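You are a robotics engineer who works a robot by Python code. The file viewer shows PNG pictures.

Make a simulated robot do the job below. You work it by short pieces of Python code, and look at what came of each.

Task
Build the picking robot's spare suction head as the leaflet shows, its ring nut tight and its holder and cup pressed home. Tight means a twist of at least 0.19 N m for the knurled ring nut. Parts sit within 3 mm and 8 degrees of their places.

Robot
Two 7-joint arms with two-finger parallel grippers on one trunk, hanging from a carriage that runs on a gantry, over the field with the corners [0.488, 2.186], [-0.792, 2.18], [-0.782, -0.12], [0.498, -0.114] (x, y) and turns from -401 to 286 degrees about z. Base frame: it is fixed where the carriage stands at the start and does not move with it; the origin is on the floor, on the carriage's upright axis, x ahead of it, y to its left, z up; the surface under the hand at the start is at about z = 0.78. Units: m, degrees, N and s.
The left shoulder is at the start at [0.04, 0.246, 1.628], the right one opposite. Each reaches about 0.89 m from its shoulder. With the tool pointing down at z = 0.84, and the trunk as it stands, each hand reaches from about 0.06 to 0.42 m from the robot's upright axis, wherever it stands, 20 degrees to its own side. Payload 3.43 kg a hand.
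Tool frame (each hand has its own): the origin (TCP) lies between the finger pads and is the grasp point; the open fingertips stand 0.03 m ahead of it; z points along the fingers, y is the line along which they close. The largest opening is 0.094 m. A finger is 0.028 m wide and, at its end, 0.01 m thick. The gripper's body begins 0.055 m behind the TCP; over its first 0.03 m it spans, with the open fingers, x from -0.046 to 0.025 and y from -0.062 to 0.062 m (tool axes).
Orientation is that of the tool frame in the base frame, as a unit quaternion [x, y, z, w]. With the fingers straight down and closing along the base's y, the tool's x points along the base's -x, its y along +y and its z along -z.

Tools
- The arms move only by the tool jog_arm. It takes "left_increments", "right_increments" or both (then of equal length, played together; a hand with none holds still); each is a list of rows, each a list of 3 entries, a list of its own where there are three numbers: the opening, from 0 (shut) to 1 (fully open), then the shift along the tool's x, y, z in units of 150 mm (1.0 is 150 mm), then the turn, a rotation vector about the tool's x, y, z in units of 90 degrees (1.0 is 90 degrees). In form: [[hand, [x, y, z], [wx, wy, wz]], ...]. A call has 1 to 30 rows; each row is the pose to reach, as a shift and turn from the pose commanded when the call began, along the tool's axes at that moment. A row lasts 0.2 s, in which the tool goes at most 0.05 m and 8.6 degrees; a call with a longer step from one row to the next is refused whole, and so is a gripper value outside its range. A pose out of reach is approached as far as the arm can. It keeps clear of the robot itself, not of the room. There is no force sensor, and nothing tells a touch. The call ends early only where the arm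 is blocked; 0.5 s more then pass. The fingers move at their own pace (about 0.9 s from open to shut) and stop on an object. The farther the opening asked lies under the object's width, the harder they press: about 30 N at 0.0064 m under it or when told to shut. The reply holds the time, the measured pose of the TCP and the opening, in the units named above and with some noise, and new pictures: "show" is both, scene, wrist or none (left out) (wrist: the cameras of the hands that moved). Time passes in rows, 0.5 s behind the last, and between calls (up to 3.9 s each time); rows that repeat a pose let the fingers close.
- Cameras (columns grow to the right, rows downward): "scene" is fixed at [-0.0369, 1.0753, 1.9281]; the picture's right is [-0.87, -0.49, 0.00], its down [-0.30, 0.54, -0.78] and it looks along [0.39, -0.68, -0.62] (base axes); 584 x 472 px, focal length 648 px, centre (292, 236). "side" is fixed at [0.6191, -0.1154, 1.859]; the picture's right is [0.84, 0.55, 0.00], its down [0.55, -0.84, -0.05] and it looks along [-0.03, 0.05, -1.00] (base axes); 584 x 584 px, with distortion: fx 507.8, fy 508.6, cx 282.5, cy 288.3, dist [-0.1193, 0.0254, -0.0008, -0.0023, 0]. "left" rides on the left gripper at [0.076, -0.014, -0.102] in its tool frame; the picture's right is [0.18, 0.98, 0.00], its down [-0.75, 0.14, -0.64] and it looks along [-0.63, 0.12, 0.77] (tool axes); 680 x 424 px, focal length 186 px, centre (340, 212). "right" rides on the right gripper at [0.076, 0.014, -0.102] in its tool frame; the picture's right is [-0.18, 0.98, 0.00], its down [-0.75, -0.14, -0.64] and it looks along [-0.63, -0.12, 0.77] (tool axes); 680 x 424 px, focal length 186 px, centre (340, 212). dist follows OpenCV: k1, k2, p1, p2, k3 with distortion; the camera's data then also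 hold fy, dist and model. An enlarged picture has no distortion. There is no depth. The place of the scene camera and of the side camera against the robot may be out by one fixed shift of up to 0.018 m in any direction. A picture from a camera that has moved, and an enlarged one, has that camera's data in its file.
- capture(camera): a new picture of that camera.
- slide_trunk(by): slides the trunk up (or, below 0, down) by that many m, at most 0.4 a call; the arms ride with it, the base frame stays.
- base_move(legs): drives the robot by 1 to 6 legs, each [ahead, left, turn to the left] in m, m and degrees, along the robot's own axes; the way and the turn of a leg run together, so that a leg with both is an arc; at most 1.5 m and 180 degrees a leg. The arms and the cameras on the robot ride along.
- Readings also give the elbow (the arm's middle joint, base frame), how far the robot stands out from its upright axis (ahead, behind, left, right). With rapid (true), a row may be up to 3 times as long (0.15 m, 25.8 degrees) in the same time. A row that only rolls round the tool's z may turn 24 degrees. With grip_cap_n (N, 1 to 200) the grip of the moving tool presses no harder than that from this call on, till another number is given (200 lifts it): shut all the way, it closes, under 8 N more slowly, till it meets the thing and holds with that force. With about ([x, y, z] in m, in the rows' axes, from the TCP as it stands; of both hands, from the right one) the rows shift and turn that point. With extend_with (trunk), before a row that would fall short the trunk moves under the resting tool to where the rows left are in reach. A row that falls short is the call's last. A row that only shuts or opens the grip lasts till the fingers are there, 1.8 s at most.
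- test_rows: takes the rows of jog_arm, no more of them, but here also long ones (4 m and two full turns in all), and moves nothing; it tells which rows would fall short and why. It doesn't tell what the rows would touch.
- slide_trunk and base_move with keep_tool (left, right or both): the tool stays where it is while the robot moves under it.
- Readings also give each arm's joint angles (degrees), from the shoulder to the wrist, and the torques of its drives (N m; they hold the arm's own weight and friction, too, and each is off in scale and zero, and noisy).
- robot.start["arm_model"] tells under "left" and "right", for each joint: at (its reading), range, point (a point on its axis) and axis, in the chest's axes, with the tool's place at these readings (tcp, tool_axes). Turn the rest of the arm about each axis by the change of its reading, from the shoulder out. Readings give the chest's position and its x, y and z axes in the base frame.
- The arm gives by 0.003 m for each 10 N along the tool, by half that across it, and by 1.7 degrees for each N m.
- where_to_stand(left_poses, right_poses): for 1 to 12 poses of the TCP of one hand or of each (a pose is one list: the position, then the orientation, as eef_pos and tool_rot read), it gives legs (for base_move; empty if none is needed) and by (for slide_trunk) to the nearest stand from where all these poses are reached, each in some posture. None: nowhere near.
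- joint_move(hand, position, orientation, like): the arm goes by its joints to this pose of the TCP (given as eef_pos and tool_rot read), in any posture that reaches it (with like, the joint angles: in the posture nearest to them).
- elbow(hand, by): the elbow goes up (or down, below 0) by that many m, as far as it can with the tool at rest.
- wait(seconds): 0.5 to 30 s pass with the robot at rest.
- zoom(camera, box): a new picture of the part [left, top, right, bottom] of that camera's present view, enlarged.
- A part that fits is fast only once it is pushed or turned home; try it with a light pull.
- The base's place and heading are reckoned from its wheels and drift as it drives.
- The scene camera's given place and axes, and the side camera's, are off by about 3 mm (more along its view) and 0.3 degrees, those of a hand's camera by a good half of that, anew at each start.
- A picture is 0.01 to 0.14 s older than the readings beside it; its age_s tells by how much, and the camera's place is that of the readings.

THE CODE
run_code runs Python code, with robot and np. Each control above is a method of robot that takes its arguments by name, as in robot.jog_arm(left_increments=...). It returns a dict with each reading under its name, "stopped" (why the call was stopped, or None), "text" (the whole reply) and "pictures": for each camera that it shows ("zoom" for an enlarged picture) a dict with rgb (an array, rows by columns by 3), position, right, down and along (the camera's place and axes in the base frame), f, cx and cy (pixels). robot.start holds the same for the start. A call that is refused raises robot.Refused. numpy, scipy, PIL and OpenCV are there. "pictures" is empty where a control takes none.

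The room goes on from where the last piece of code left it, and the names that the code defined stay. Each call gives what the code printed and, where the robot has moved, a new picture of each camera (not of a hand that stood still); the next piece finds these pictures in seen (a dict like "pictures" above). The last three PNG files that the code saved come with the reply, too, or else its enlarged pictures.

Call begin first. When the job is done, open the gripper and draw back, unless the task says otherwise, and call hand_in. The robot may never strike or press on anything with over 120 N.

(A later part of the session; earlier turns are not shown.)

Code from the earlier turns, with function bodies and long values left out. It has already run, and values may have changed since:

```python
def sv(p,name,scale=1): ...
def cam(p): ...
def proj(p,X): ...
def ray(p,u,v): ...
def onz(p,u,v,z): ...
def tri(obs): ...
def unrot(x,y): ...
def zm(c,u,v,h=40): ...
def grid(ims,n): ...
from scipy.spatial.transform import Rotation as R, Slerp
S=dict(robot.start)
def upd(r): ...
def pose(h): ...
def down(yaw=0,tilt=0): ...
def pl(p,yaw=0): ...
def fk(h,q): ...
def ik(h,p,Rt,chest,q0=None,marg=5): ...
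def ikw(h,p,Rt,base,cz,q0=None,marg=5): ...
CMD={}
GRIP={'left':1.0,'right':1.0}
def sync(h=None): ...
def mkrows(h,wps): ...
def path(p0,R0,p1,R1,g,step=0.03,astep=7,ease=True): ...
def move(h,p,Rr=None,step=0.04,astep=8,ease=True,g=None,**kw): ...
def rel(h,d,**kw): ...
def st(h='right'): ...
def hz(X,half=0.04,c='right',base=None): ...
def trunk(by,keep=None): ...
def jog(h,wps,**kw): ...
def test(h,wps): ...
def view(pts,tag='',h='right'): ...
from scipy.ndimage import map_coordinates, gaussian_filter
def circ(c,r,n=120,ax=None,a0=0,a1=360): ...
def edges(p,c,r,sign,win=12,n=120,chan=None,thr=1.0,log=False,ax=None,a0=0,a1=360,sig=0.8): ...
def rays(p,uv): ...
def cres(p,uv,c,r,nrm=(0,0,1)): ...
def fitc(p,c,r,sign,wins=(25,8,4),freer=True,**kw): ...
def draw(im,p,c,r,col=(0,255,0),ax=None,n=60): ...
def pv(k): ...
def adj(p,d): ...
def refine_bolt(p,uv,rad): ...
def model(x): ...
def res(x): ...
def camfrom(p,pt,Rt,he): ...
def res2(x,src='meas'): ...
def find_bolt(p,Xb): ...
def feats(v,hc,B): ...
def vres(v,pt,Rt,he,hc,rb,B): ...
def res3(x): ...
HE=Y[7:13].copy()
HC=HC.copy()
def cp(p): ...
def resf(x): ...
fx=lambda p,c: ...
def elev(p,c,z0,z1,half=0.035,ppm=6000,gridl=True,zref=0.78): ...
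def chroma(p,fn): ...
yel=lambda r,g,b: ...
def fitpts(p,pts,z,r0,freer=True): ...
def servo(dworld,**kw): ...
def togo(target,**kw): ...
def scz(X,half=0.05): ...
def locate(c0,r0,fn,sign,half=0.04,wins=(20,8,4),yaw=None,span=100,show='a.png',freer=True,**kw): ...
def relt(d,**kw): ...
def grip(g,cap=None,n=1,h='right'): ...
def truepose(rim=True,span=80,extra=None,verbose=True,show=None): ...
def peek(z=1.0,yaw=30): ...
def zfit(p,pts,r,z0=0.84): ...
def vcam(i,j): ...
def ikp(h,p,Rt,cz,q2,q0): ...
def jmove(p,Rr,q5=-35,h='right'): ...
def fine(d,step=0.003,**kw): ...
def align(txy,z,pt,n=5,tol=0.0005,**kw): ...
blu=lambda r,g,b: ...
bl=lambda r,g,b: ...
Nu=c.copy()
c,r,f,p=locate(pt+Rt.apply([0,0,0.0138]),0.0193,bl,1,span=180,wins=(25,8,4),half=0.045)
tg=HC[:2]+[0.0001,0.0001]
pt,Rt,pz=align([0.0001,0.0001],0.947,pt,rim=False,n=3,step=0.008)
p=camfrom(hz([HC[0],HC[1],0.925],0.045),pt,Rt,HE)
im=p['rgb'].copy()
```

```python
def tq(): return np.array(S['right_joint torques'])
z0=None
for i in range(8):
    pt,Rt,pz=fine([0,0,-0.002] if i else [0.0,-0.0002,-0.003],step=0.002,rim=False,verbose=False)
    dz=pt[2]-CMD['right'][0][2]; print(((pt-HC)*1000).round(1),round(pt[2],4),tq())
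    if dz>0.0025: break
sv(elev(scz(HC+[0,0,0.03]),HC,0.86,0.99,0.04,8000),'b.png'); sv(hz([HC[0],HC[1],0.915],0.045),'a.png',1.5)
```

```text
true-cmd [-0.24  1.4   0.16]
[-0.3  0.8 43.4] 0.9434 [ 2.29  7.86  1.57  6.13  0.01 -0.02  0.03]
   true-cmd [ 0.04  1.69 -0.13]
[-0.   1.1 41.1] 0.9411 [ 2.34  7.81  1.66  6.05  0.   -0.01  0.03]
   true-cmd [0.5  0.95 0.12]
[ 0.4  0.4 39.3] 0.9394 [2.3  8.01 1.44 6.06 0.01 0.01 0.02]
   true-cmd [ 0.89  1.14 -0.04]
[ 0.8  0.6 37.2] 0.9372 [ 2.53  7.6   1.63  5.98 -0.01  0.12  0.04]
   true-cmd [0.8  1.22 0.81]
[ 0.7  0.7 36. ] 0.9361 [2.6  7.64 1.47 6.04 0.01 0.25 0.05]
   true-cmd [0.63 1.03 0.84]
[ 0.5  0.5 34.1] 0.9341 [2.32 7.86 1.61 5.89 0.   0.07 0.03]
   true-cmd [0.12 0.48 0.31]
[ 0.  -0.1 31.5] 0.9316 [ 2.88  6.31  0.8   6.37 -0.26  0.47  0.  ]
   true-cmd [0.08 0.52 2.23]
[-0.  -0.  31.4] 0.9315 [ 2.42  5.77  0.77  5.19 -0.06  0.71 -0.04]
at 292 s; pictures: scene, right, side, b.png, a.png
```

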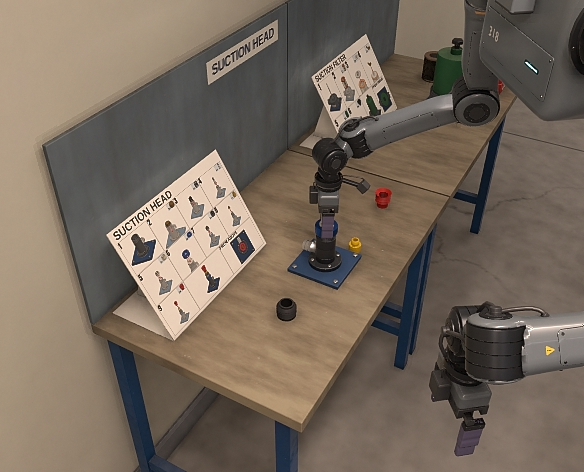

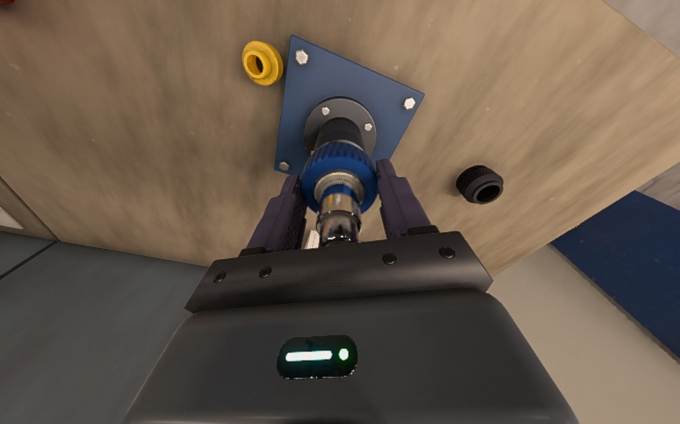

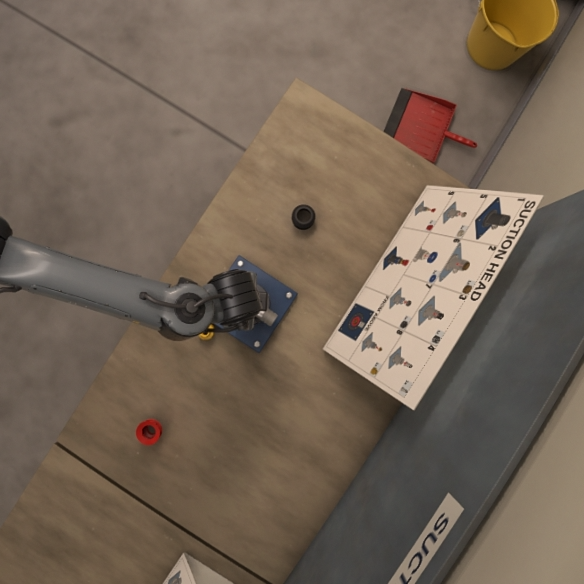

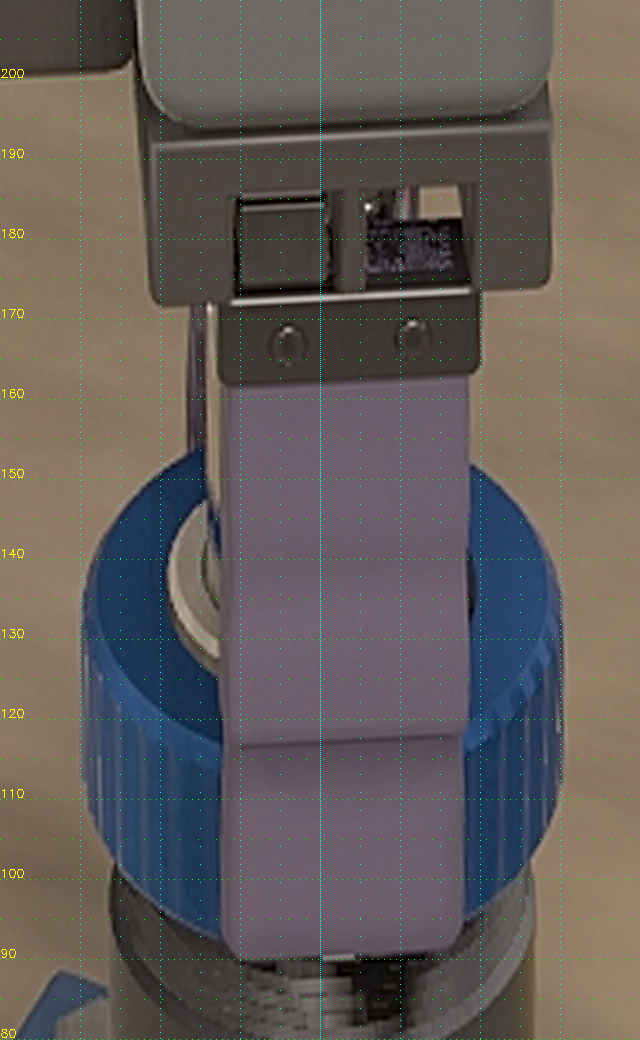

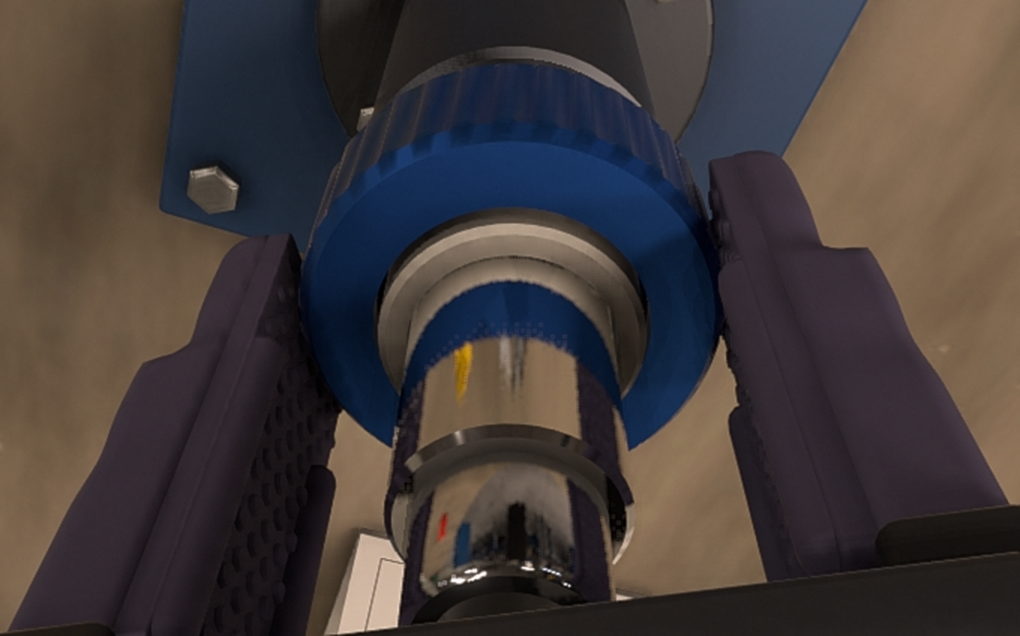

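```python
YAW=30.0
def yawof(Rr): return np.degrees(np.arctan2(*(-Rr.apply([1,0,0]))[[1,0]]))
def roll(d,dz=0,astep=8,**kw):
    "turn about the vertical by d degrees (negative = clockwise from above)"
    global YAW
    p0,R0=CMD['right']; n=max(1,int(np.ceil(abs(d)/astep)))
    w=[(GRIP['right'],p0+[0,0,dz*k/n],R.from_euler('z',d*k/n,degrees=True)*R0) for k in range(1,n+1)]
    per=max(1,int(170/(abs(d)/n))) 
    for i in range(0,n,min(per,30)): r=jog('right',w[i:i+min(per,30)],**kw)
    YAW+=d; return r
def rep(vis=True):
    pm,Rm=pose('right')
    if vis: pt,Rt,pz=truepose(rim=False,verbose=False)
    else: pt=pm
    print('yaw',YAW,'yawerr',round(float(np.degrees((Rm*CMD['right'][1].inv()).as_rotvec()[2])),2),'xy',((pt-HC)[:2]*1000).round(1),'z',round(pt[2],4),'zm',pm[2],'dz',round((pt[2]-CMD['right'][0][2])*1000,1),'w',S['right_grip_width'],'tq',tq(),'q5,7',S['right_joint angles'][4],S['right_joint angles'][6])
    return pt
for i in range(4):
    roll(-30,astep=6); rep()
sv(elev(scz(HC+[0,0,0.03]),HC,0.86,0.99,0.04,8000),'b.png'); sv(hz([HC[0],HC[1],0.915],0.045),'a.png',1.5)
```

```text
yaw 0.0 yawerr 0.34 xy [0.2 0.1] z 0.9314 zm 0.9319 dz 2.1 w 0.0588 tq [ 2.68  4.05  0.5   5.16 -0.04  0.49  0.09] q5,7 -19.4 33.8
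yaw -30.0 yawerr 0.23 xy [ 0.3 -0. ] z 0.9308 zm 0.9316 dz 1.6 w 0.0588 tq [ 3.24  2.55 -0.15  5.41 -0.13  0.24  0.13] q5,7 -6.1 46.2
yaw -60.0 yawerr 0.41 xy [ 0.2 -0.4] z 0.9308 zm 0.9314 dz 1.5 w 0.0588 tq [ 3.16  1.1  -0.62  4.94 -0.16  0.33  0.09] q5,7 7.6 58.6
yaw -90.0 yawerr 0.16 xy [ 0.1 -0.1] z 0.9307 zm 0.9311 dz 1.4 w 0.0588 tq [ 4.27 -0.95 -1.73  5.09 -0.33 -0.21  0.1 ] q5,7 19.5 72.8
at 297 s; pictures: scene, right, side, b.png, a.png
```

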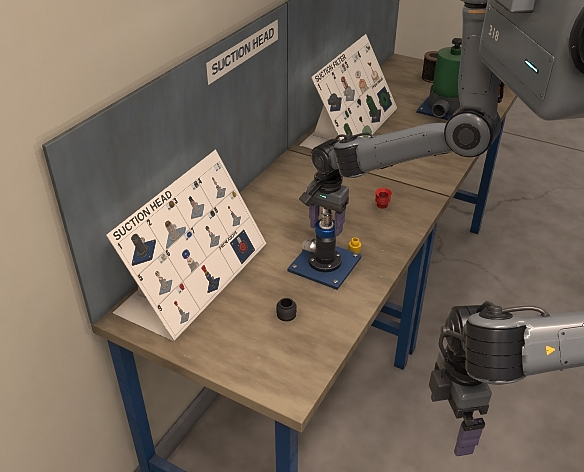

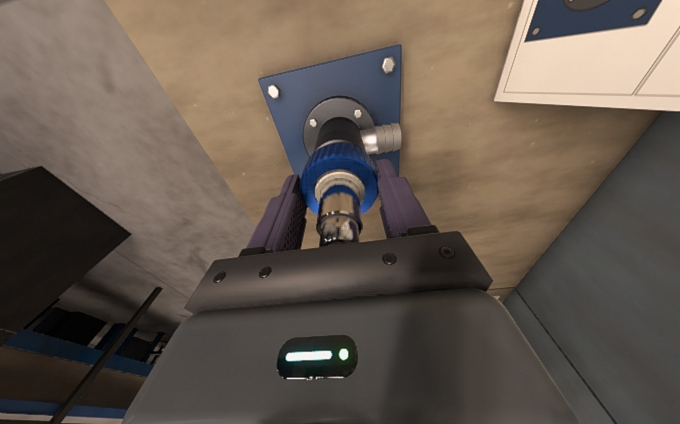

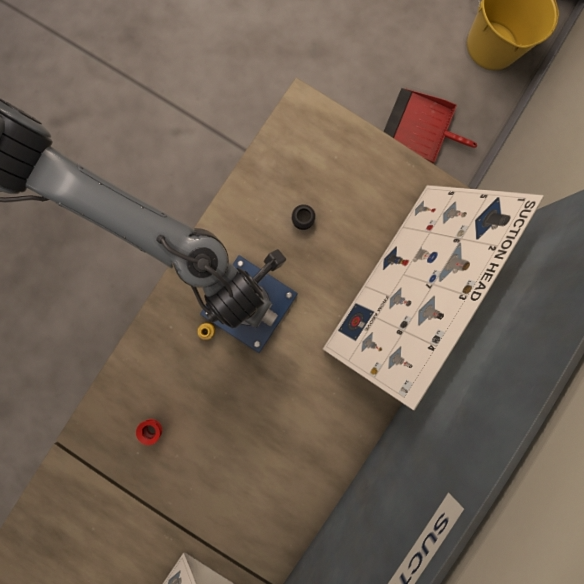

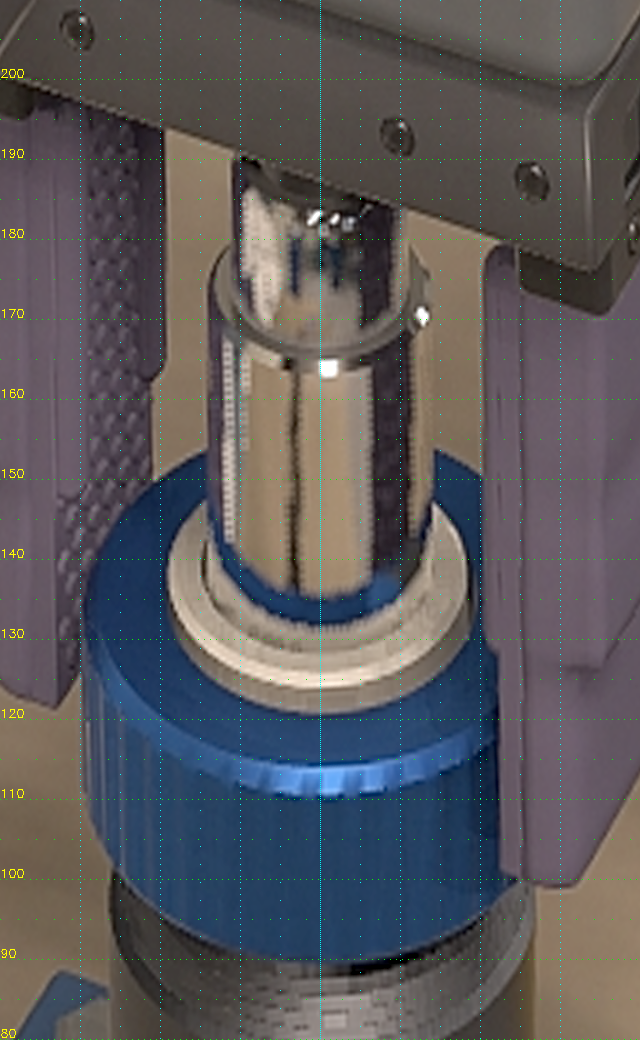

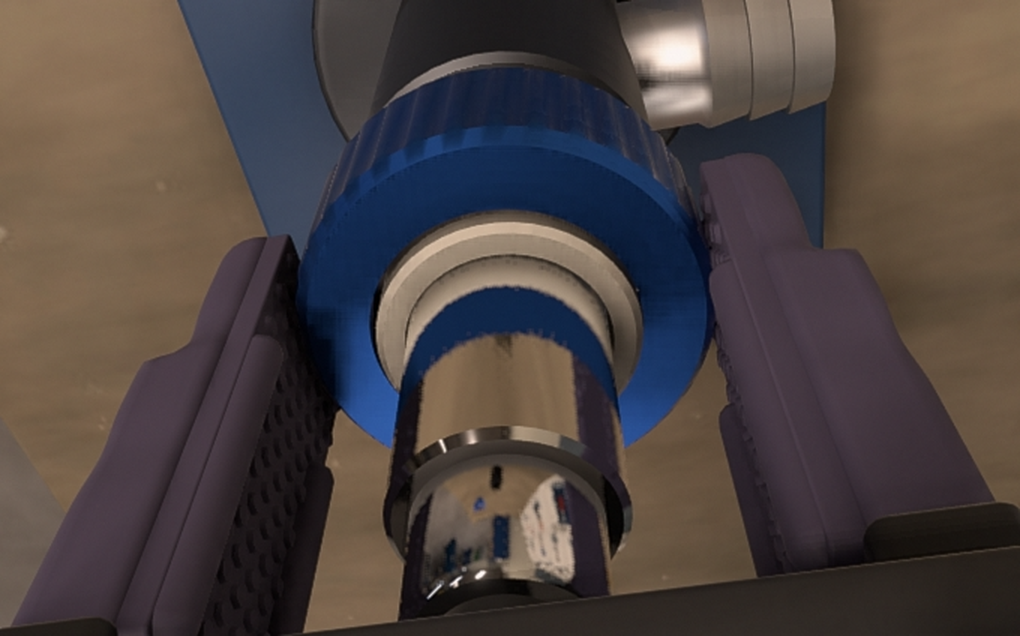

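```python
def nutz():
    q=scz(HC+[0,0,0.01],0.04); im=elev(q,HC,0.855,0.915,0.04,10000,False).astype(float)
    col=im[:,385:425].mean(1); b=gaussian_filter(col[:,2]-col[:,0],2); d=np.gradient(b)
    zz=0.915-np.arange(len(b))/10000
    m=(zz<0.876)&(zz>0.857); i=np.argmin(np.where(m,d,0))
    m2=(zz>0.89); j=np.argmax(np.where(m2,d,0))
    return round((zz[i]-0.78)*1000,2),round((zz[j]-0.78)*1000,2)
print('nut',nutz())
def regrip(back,cap=15):
    rel('right',[0,0,0.0012]); grip(0.77); print('  open: nut',nutz() if abs((YAW+60+90)%180-90)<40 else '')
    roll(back,astep=15); upd(robot.wait(seconds=0.5)); pt=rep()
    e=HC[:2]-pt[:2]
    if np.linalg.norm(e)>0.0006: rel('right',np.r_[0.8*e,0]); pt=rep()
    grip(0,cap); upd(robot.wait(seconds=0.5)); rep()
regrip(210); st()
rel('right',[0,0,-0.0008])
for i in range(3):
    roll(-60,dz=-0.0003,astep=8); rep()
print('nut',nutz())
sv(elev(scz(HC+[0,0,0.03]),HC,0.86,0.99,0.04,8000),'b.png'); sv(hz([HC[0],HC[1],0.915],0.045),'a.png',1.5)
```

```text
nut (np.float64(89.7), np.float64(120.7))
  open: nut (np.float64(89.7), np.float64(120.7))
yaw 120.0 yawerr -0.26 xy [0.8 0.2] z 0.9308 zm 0.9316 dz 0.4 w 0.0725 tq [ 2.96 12.32  3.49  4.41  0.02 -0.02  0.08] q5,7 -46.1 -24.2
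yaw 120.0 yawerr -0.26 xy [0.6 0.2] z 0.9308 zm 0.9316 dz 0.3 w 0.0725 tq [ 3.22 12.63  3.32  4.5   0.02 -0.03  0.05] q5,7 -46.1 -24.2
yaw 120.0 yawerr -0.26 xy [ 0.3 -0.2] z 0.93 zm 0.9305 dz -0.5 w 0.0595 tq [3.300e+00 1.321e+01 3.420e+00 4.530e+00 1.000e-02 4.000e-02 4.000e-02] q5,7 -46.1 -24.3
right p [ 0.5474 -0.1242  0.9305] err mm [0.17 0.3  0.03] rot err [-0.04  0.16 -0.26] w 0.0595 cz 1.6175 
   q [-12.0, 33.2, -9.7, 76.8, -46.1, -46.9, -24.3] tq [3.3, 13.21, 3.42, 4.53, 0.01, 0.04, 0.04]
yaw 60.0 yawerr -0.41 xy [0.6 0.3] z 0.9291 zm 0.9296 dz -0.2 w 0.0595 tq [ 1.37  9.02  1.98  4.43 -0.05 -0.44  0.12] q5,7 -40.1 9.5
yaw 0.0 yawerr -0.23 xy [ 0.8 -0.2] z 0.9293 zm 0.9307 dz 0.2 w 0.0595 tq [ 1.94  3.21  0.19  5.82 -0.48 -0.8   0.07] q5,7 -20.7 35.6
yaw -60.0 yawerr -0.0 xy [ 0.3 -0.5] z 0.9286 zm 0.9304 dz -0.2 w 0.0595 tq [ 2.82  1.17 -0.48  5.61 -0.1  -0.57  0.05] q5,7 6.2 60.3
nut (np.float64(88.7), np.float64(119.7))
at 310 s; pictures: scene, right, side, b.png, a.png
```

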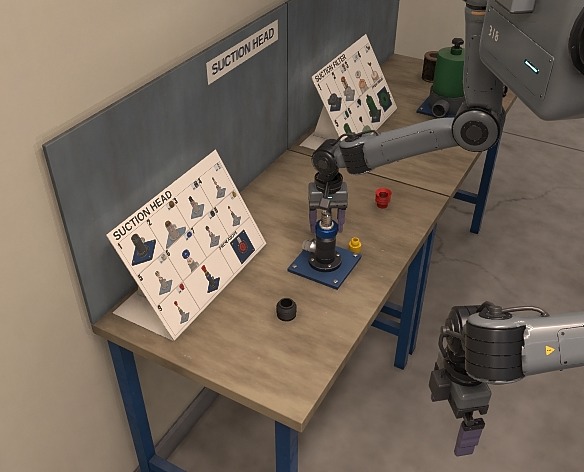

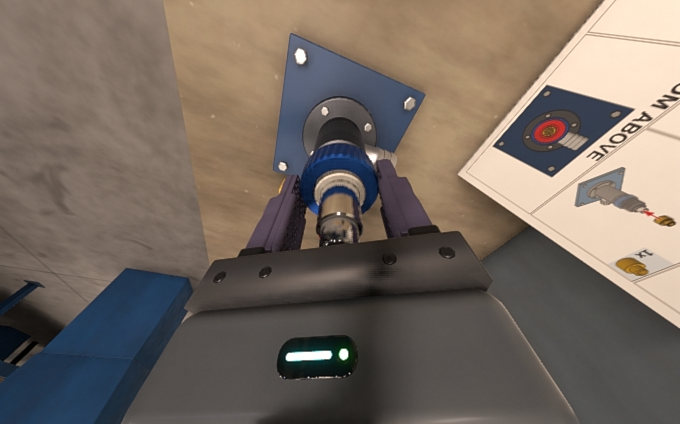

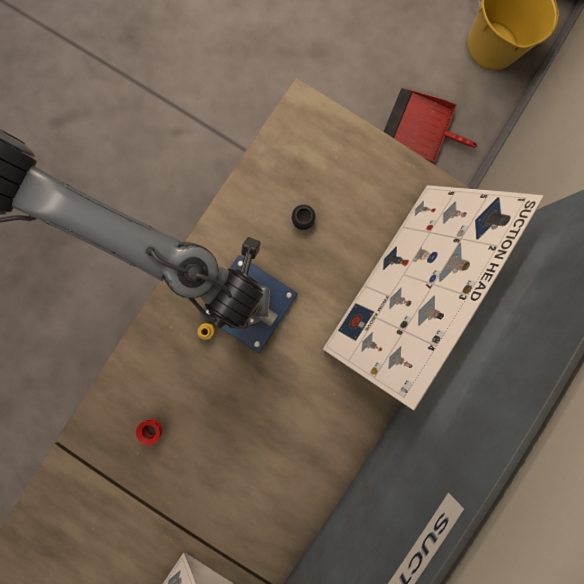

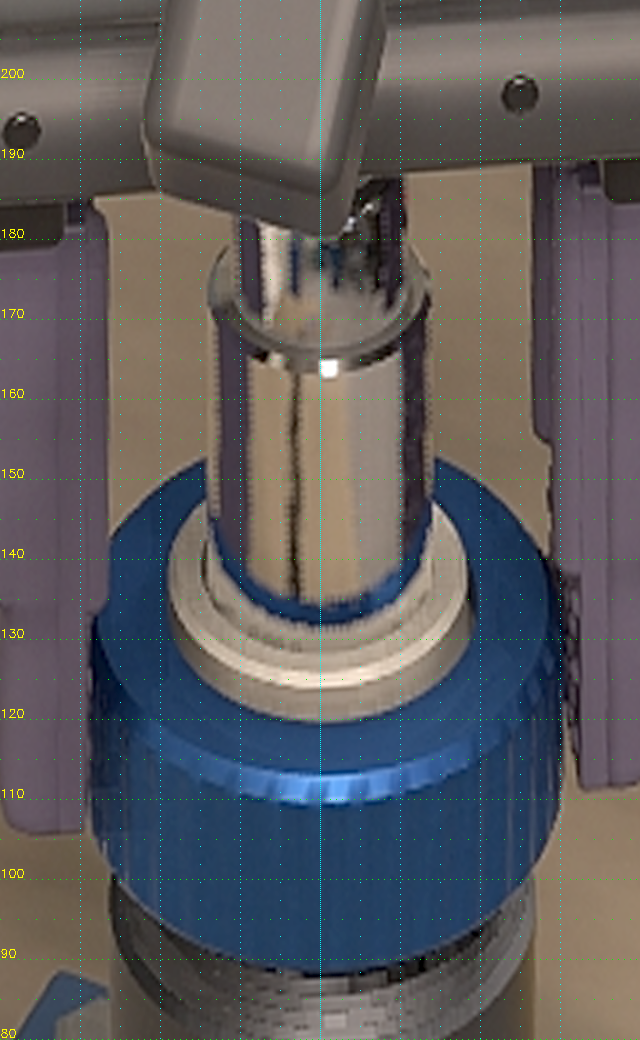

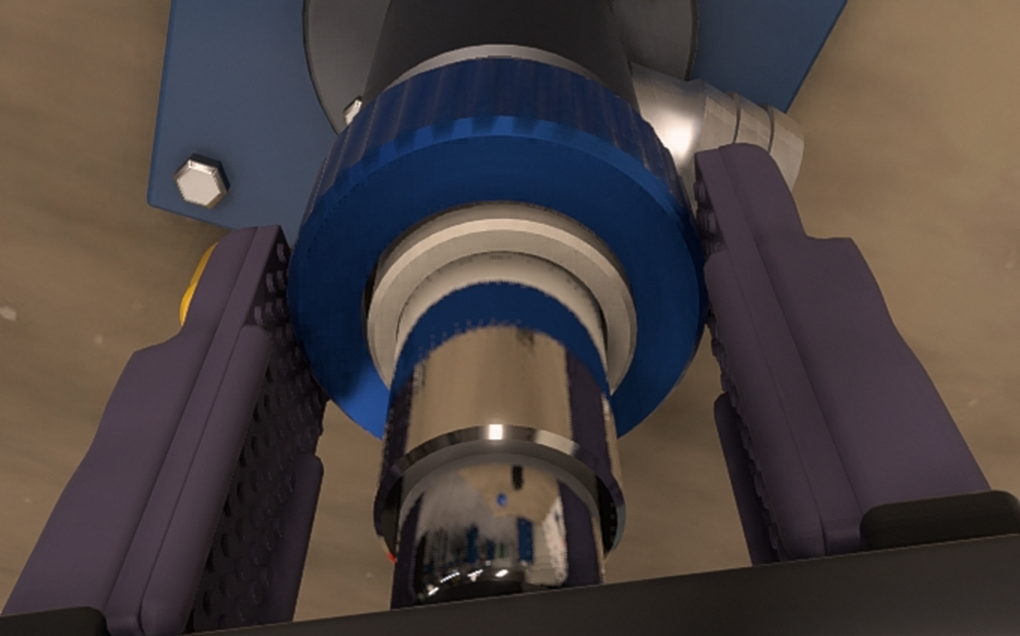

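```python
def regrip(back,cap=15):
    grip(0.77); roll(back,astep=15); upd(robot.wait(seconds=0.5)); pt=rep()
    e=HC[:2]-pt[:2]
    if np.linalg.norm(e)>0.0006: rel('right',np.r_[0.8*e,0]); pt=rep()
    grip(0,cap); upd(robot.wait(seconds=0.5))
def stroke(total=180,stepdeg=30,lim=0.3):
    for i in range(int(total/stepdeg)):
        roll(-stepdeg,dz=-0.002*stepdeg/360,astep=8); t7=tq()[6]; print('   ',YAW,t7,end=';')
        if t7>lim: print(); return True
    print(); return False
for k in range(3):
    regrip(120-YAW)
    tight=stroke(); rep(); print('nut',nutz())
    if tight: break
sv(elev(scz(HC+[0,0,0.03]),HC,0.86,0.99,0.04,8000),'b.png'); sv(hz([HC[0],HC[1],0.915],0.045),'a.png',1.5)
```

```text
yaw 120.0 yawerr -0.1 xy [-0.8  0.5] z 0.9276 zm 0.9282 dz -1.2 w 0.0722 tq [ 3.190e+00  1.333e+01  3.370e+00  4.500e+00  1.000e-02 -1.000e-02
  7.000e-02] q5,7 -45.7 -24.1
yaw 120.0 yawerr -0.1 xy [ 0.1 -0.4] z 0.9292 zm 0.9294 dz 0.5 w 0.0722 tq [ 3.12 13.47  3.46  4.5  -0.07  0.08  0.05] q5,7 -46.0 -23.9
    90.0 0.07;    60.0 0.06;    30.0 0.14;    0.0 0.05;    -30.0 0.11;    -60.0 0.14;
yaw -60.0 yawerr 0.1 xy [-0.1 -0.2] z 0.9282 zm 0.9285 dz 0.5 w 0.0595 tq [ 3.51  0.21 -1.07  5.96 -0.18 -0.92  0.14] q5,7 5.8 61.1
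nut (np.float64(87.6), np.float64(118.6))
yaw 120.0 yawerr -0.0 xy [ 0.8 -0.1] z 0.9284 zm 0.9284 dz 0.6 w 0.0727 tq [ 3.340e+00  1.251e+01  3.500e+00  4.350e+00  0.000e+00 -1.000e-02
  6.000e-02] q5,7 -45.9 -23.8
yaw 120.0 yawerr -0.1 xy [ 1.  -0.2] z 0.9285 zm 0.9284 dz 0.7 w 0.0727 tq [ 3.31 12.75  3.36  4.26  0.03  0.    0.04] q5,7 -45.9 -23.8
    90.0 0.13;    60.0 0.07;    30.0 0.07;    0.0 0.1;    -30.0 0.1;    -60.0 0.12;
yaw -60.0 yawerr -0.41 xy [ 0.1 -0.3] z 0.9271 zm 0.927 dz 0.3 w 0.0593 tq [ 2.22  1.11 -0.42  4.7   0.04 -0.31  0.12] q5,7 5.3 61.5
nut (np.float64(86.8), np.float64(117.5))
yaw 120.0 yawerr -0.0 xy [ 0.2 -0.2] z 0.926 zm 0.9257 dz -0.7 w 0.0727 tq [ 3.11 12.61  3.53  4.4   0.   -0.03  0.07] q5,7 -45.7 -23.2
    90.0 0.13;    60.0 0.09;    30.0 0.08;    0.0 0.08;    -30.0 0.09;    -60.0 0.09;
yaw -60.0 yawerr 0.41 xy [ 0.3 -0.1] z 0.925 zm 0.9251 dz -0.7 w 0.0597 tq [ 3.5   1.21 -0.77  5.58 -0.25 -0.3   0.09] q5,7 4.9 61.6
nut (np.float64(85.6), np.float64(116.5))
at 351 s; pictures: scene, right, side, b.png, a.png
```

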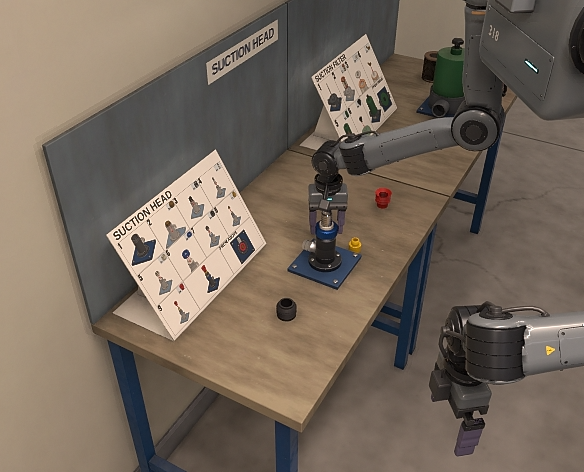

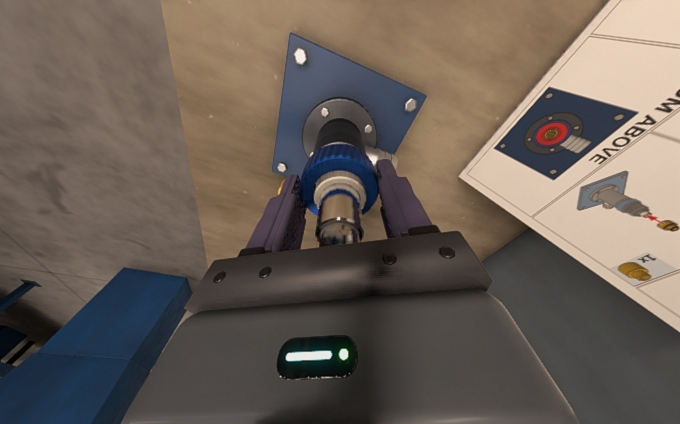

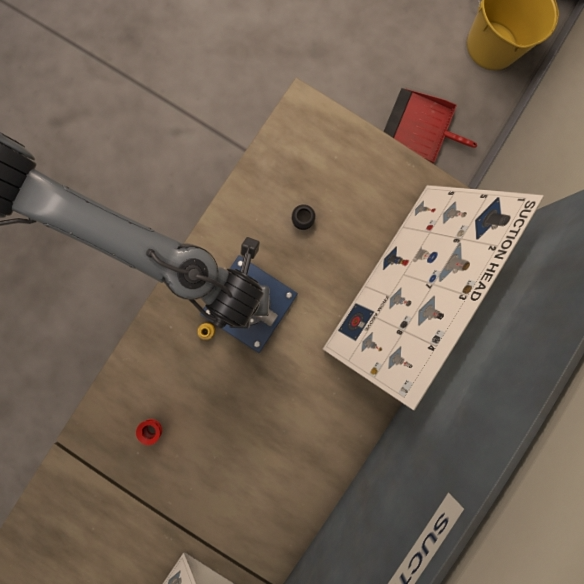

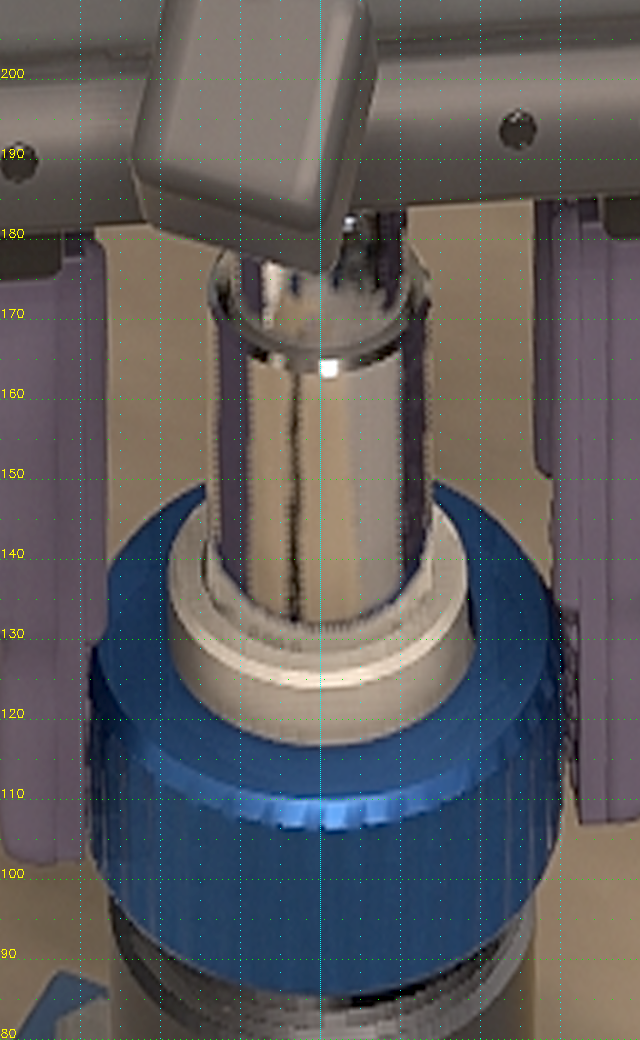

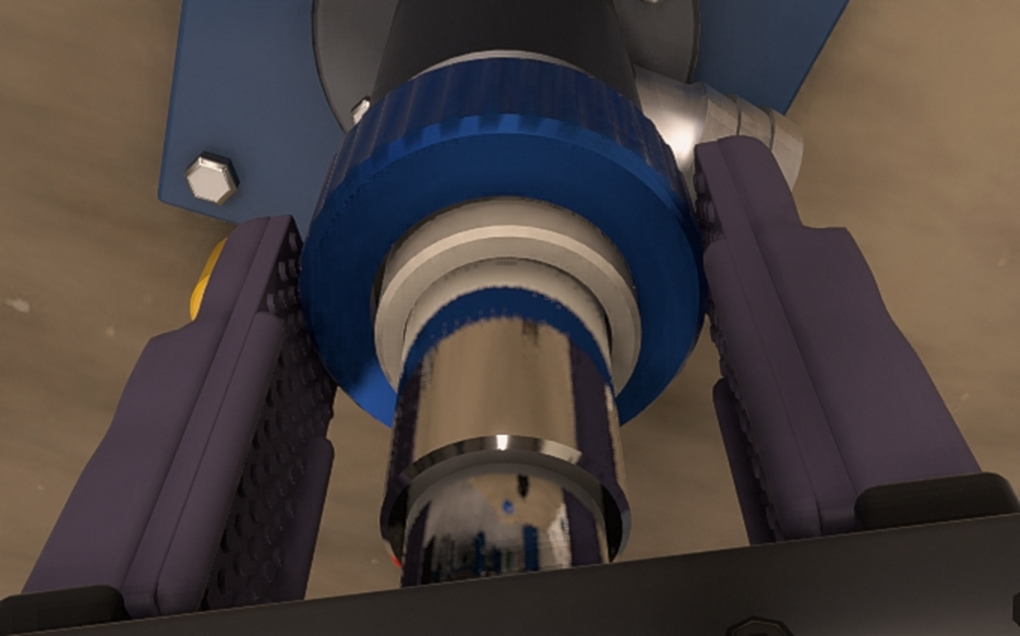

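```python
for k in range(2):
    regrip(120-YAW)
    tight=stroke(stepdeg=10,lim=0.3); rep(); print('nut',nutz())
    if tight: break
sv(elev(scz(HC+[0,0,0.03]),HC,0.86,0.99,0.04,8000),'b.png'); sv(hz([HC[0],HC[1],0.915],0.045),'a.png',1.5)
```

```text
yaw 120.0 yawerr -0.0 xy [-0.2 -0.9] z 0.9243 zm 0.9242 dz -1.5 w 0.0726 tq [3.24e+00 1.27e+01 3.47e+00 4.37e+00 3.00e-02 1.00e-02 6.00e-02] q5,7 -44.6 -24.4
yaw 120.0 yawerr -0.16 xy [0.2 0.7] z 0.9245 zm 0.925 dz -1.2 w 0.0726 tq [ 3.47 12.67  3.23  4.1  -0.03 -0.1   0.07] q5,7 -44.6 -24.4
    110.0 0.14;    100.0 0.01;    90.0 0.06;    80.0 0.09;    70.0 0.12;    60.0 0.03;    50.0 0.07;    40.0 0.14;    30.0 0.1;    20.0 0.08;    10.0 0.14;    0.0 0.11;    -10.0 0.09;    -20.0 0.11;    -30.0 0.09;    -40.0 0.12;    -50.0 0.06;    -60.0 0.09;
yaw -60.0 yawerr 0.1 xy [ 0.5 -0.6] z 0.9232 zm 0.9239 dz -1.6 w 0.0594 tq [ 4.42  0.7  -1.69  6.62 -0.44 -0.26  0.09] q5,7 4.9 62.0
nut (np.float64(83.9), np.float64(115.5))
yaw 120.0 yawerr -0.0 xy [-1.8  0.2] z 0.9236 zm 0.9244 dz -1.1 w 0.0725 tq [ 3.410e+00  1.244e+01  3.470e+00  4.480e+00  0.000e+00 -1.000e-02
  8.000e-02] q5,7 -44.4 -24.1
yaw 120.0 yawerr -0.0 xy [ 0.6 -0.3] z 0.9248 zm 0.9257 dz 0.0 w 0.0725 tq [ 3.210e+00  1.285e+01  3.140e+00  4.120e+00  9.000e-02  1.000e-02
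 -5.000e-02] q5,7 -44.7 -24.0
    110.0 -0.06;    100.0 0.1;    90.0 0.12;    80.0 0.09;    70.0 0.12;    60.0 0.12;    50.0 0.01;    40.0 0.08;    30.0 0.06;    20.0 0.14;    10.0 0.35;
yaw 10.0 yawerr 0.44 xy [0.7 0.1] z 0.9233 zm 0.9233 dz -0.8 w 0.0594 tq [3.32 5.93 0.99 5.95 0.14 0.49 0.35] q5,7 -25.9 33.5
nut (np.float64(80.7), np.float64(121.9))
at 387 s; pictures: scene, right, side, b.png, a.png
```

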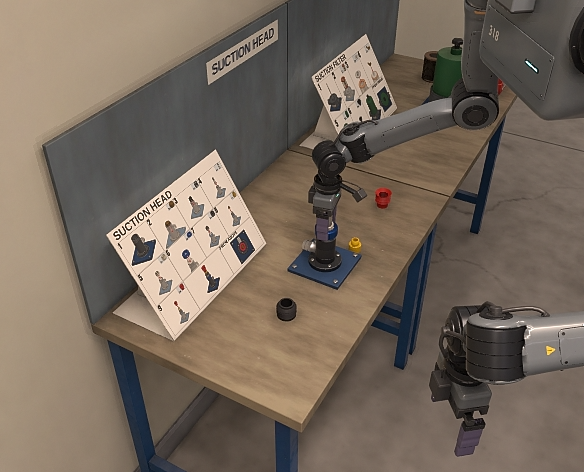

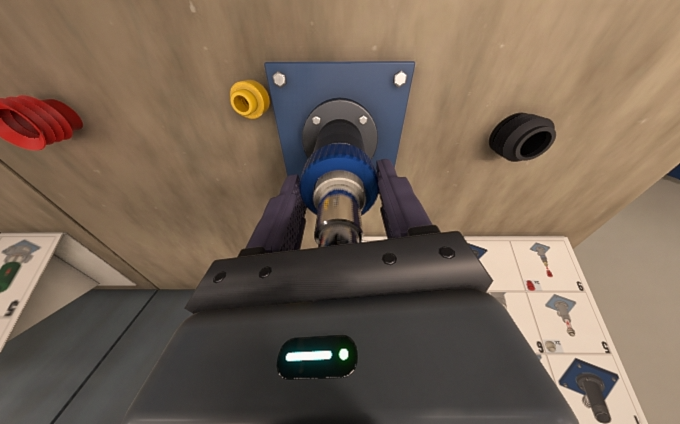

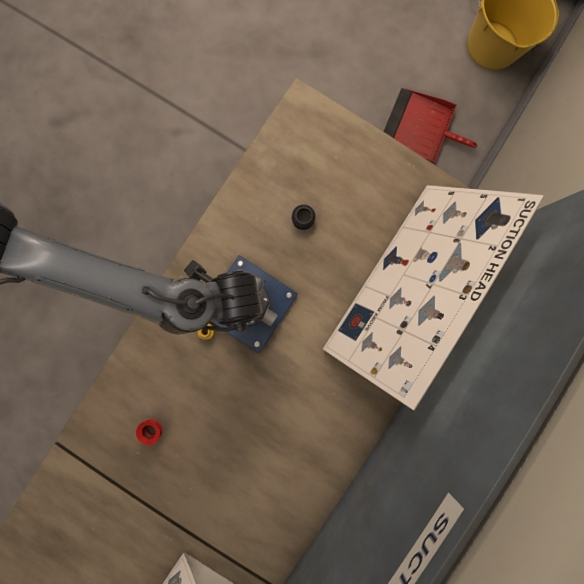

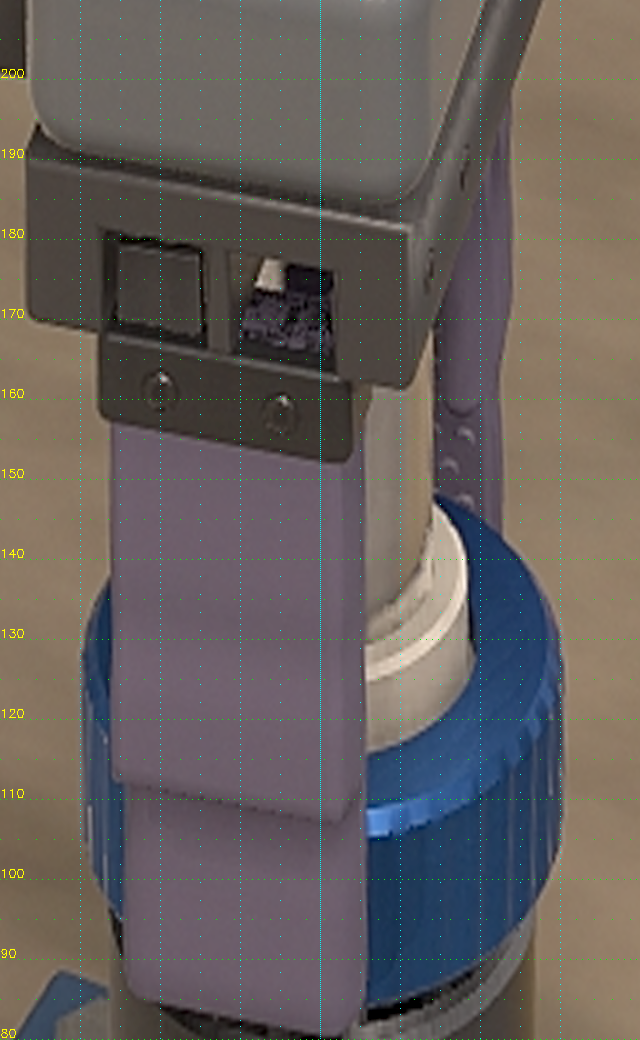

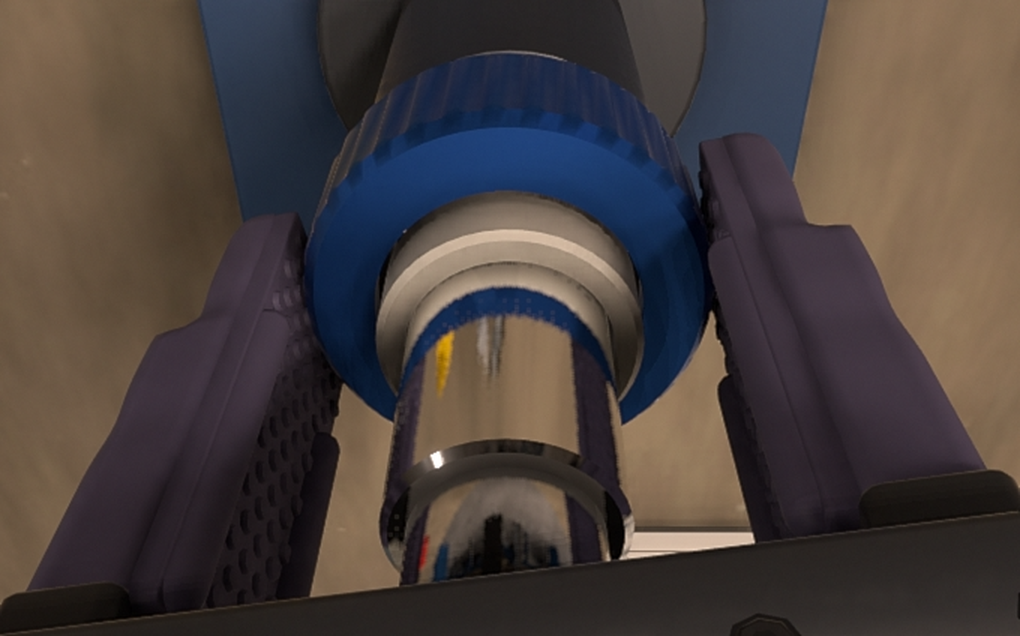

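```python
box=[305,138,375,182]
ims=[robot.zoom(camera='right',box=box)['pictures']['zoom']['rgb']]
for i in range(6):
    roll(-3,astep=1.5); ts=[tq()[6]]
    for j in range(2): upd(robot.wait(seconds=0.5)); ts.append(tq()[6])
    print(YAW,ts); rep(False)
    if np.mean(ts)>0.55: break
ims.append(robot.zoom(camera='right',box=box)['pictures']['zoom']['rgb'])
sv(grid(ims,1),'a.png',1.3)
```

```text
7.0 [np.float64(0.4), np.float64(0.35), np.float64(0.23)]
yaw 7.0 yawerr 0.11 xy [ 0.6 -0.4] z 0.9244 zm 0.9244 dz 0.2 w 0.0593 tq [2.73 7.22 1.44 5.62 0.07 0.42 0.23] q5,7 -24.3 35.0
4.0 [np.float64(0.38), np.float64(0.3), np.float64(0.24)]
yaw 4.0 yawerr 0.13 xy [ 0.9 -0.3] z 0.9244 zm 0.9244 dz 0.2 w 0.059 tq [ 2.72  5.39 -0.07  6.03 -0.03  0.2   0.24] q5,7 -23.0 36.2
1.0 [np.float64(0.35), np.float64(0.3), np.float64(0.1)]
yaw 1.0 yawerr 0.03 xy [ 0.7 -0.4] z 0.9236 zm 0.9236 dz -0.6 w 0.0586 tq [ 2.84  4.17  0.73  5.92 -0.46  0.18  0.1 ] q5,7 -21.8 37.5
-2.0 [np.float64(0.44), np.float64(0.34), np.float64(0.34)]
yaw -2.0 yawerr 0.4 xy [ 0.9 -0.5] z 0.9235 zm 0.9235 dz -0.7 w 0.0586 tq [ 2.83  4.52  0.56  5.35 -0.08  0.42  0.34] q5,7 -20.7 38.6
-5.0 [np.float64(0.53), np.float64(0.29), np.float64(0.25)]
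yaw -5.0 yawerr 0.53 xy [ 0.9 -0.6] z 0.9234 zm 0.9234 dz -0.8 w 0.0587 tq [ 2.64  3.83  0.41  5.47 -0.32  0.26  0.25] q5,7 -19.4 39.8
-8.0 [np.float64(0.53), np.float64(0.49), np.float64(0.32)]
yaw -8.0 yawerr 0.43 xy [ 0.9 -0.7] z 0.9234 zm 0.9234 dz -0.8 w 0.0586 tq [ 2.91  2.56  0.04  5.57 -0.44  0.19  0.32] q5,7 -18.3 41.0
at 396 s; pictures: scene, right, side, a.png
```

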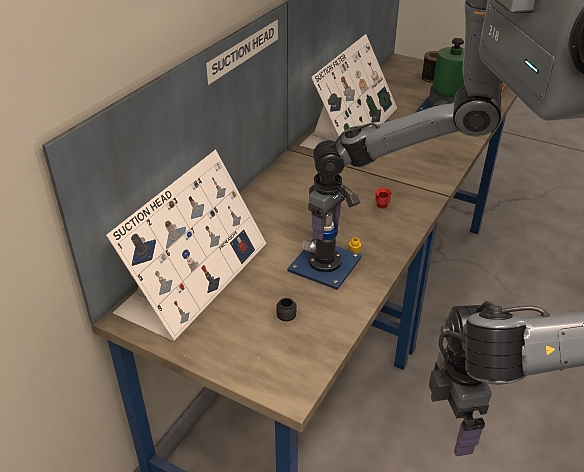

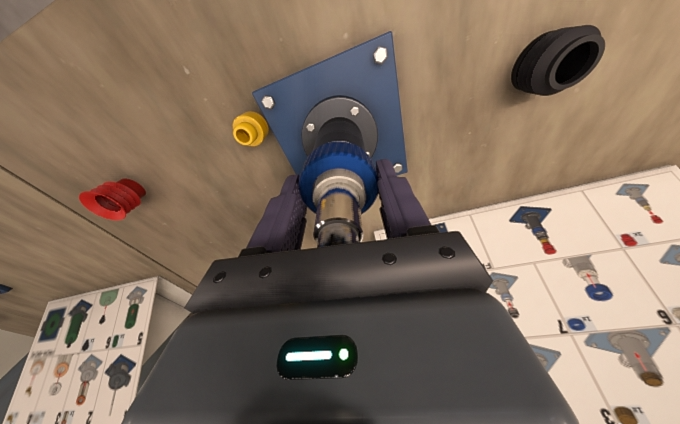

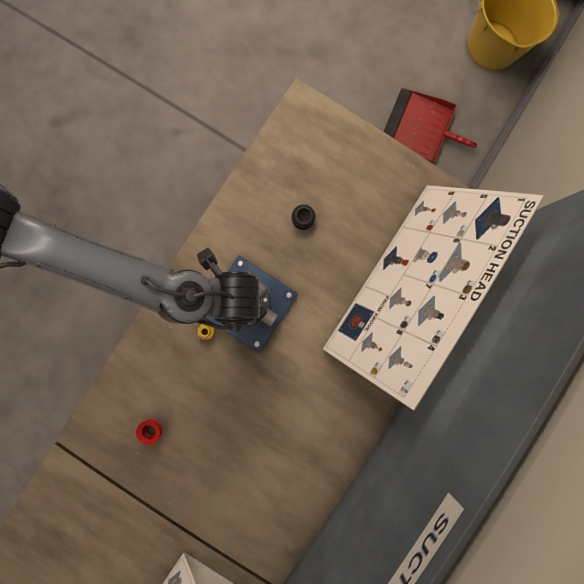

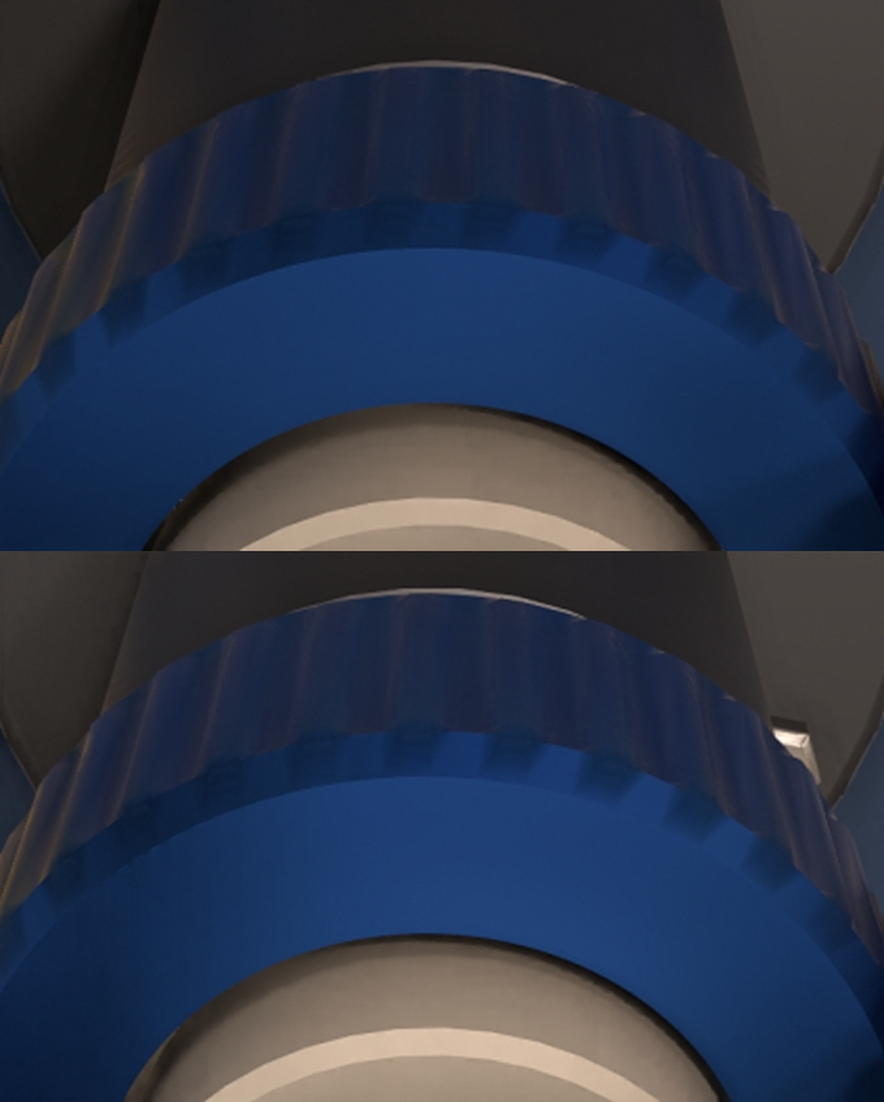

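```python
def knurl():
    pt,Rt,_=truepose(rim=False,verbose=False)
    p=camfrom(robot.zoom(camera='right',box=[300,135,380,185])['pictures']['zoom'],pt,Rt,HE)
    a0=yawof(Rt)+180; P=circ([HC[0],HC[1],0.9095],0.0292,240,None,a0-30,a0+30); uv=proj(p,P)-.5
    v=map_coordinates(gaussian_filter(p['rgb'][...,2].astype(float),1.5),[uv[:,1],uv[:,0]],order=1); v=v-gaussian_filter(v,25)
    ang=np.radians(np.linspace(a0-30,a0+30,240,endpoint=False)); zc=(v*np.exp(1j*36*ang)).mean()
    return round(np.degrees(np.angle(zc))/36%10,2),round(abs(zc),1)
grip(0,24); upd(robot.wait(seconds=0.5)); print(knurl())
for i in range(4):
    roll(-2.5,astep=1.25); t=tq()[6]; print(YAW,t,'knurl phase in the room (deg mod 10)',knurl()); rep(False)
    if t>0.85: break
```

```text
(np.float64(8.32), np.float64(5.4))
-10.5 0.63 knurl phase in the room (deg mod 10) (np.float64(6.38), np.float64(5.6))
yaw -10.5 yawerr 0.86 xy [ 0.8 -0.8] z 0.9234 zm 0.9234 dz -0.8 w 0.0584 tq [3.05 4.16 0.41 5.71 0.16 0.62 0.63] q5,7 -17.4 41.8
-13.0 0.71 knurl phase in the room (deg mod 10) (np.float64(4.12), np.float64(5.8))
yaw -13.0 yawerr 1.29 xy [ 0.8 -0.9] z 0.9234 zm 0.9234 dz -0.8 w 0.0584 tq [2.17 3.37 0.29 5.53 0.05 0.25 0.71] q5,7 -16.5 42.7
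-15.5 0.73 knurl phase in the room (deg mod 10) (np.float64(1.85), np.float64(5.3))
yaw -15.5 yawerr 1.02 xy [ 0.8 -0.9] z 0.9233 zm 0.9233 dz -0.9 w 0.0584 tq [ 2.59  2.79  0.28  5.22  0.14 -0.1   0.73] q5,7 -15.3 43.8
-18.0 0.76 knurl phase in the room (deg mod 10) (np.float64(9.6), np.float64(4.3))
yaw -18.0 yawerr 1.09 xy [ 0.8 -1. ] z 0.9233 zm 0.9233 dz -0.9 w 0.0584 tq [ 2.98  1.43 -0.2   5.36 -0.12 -0.18  0.76] q5,7 -14.3 44.8
at 400 s; pictures: scene, right, side, 1069_zoom.png, 1070_zoom.png, 1071_zoom.png
```

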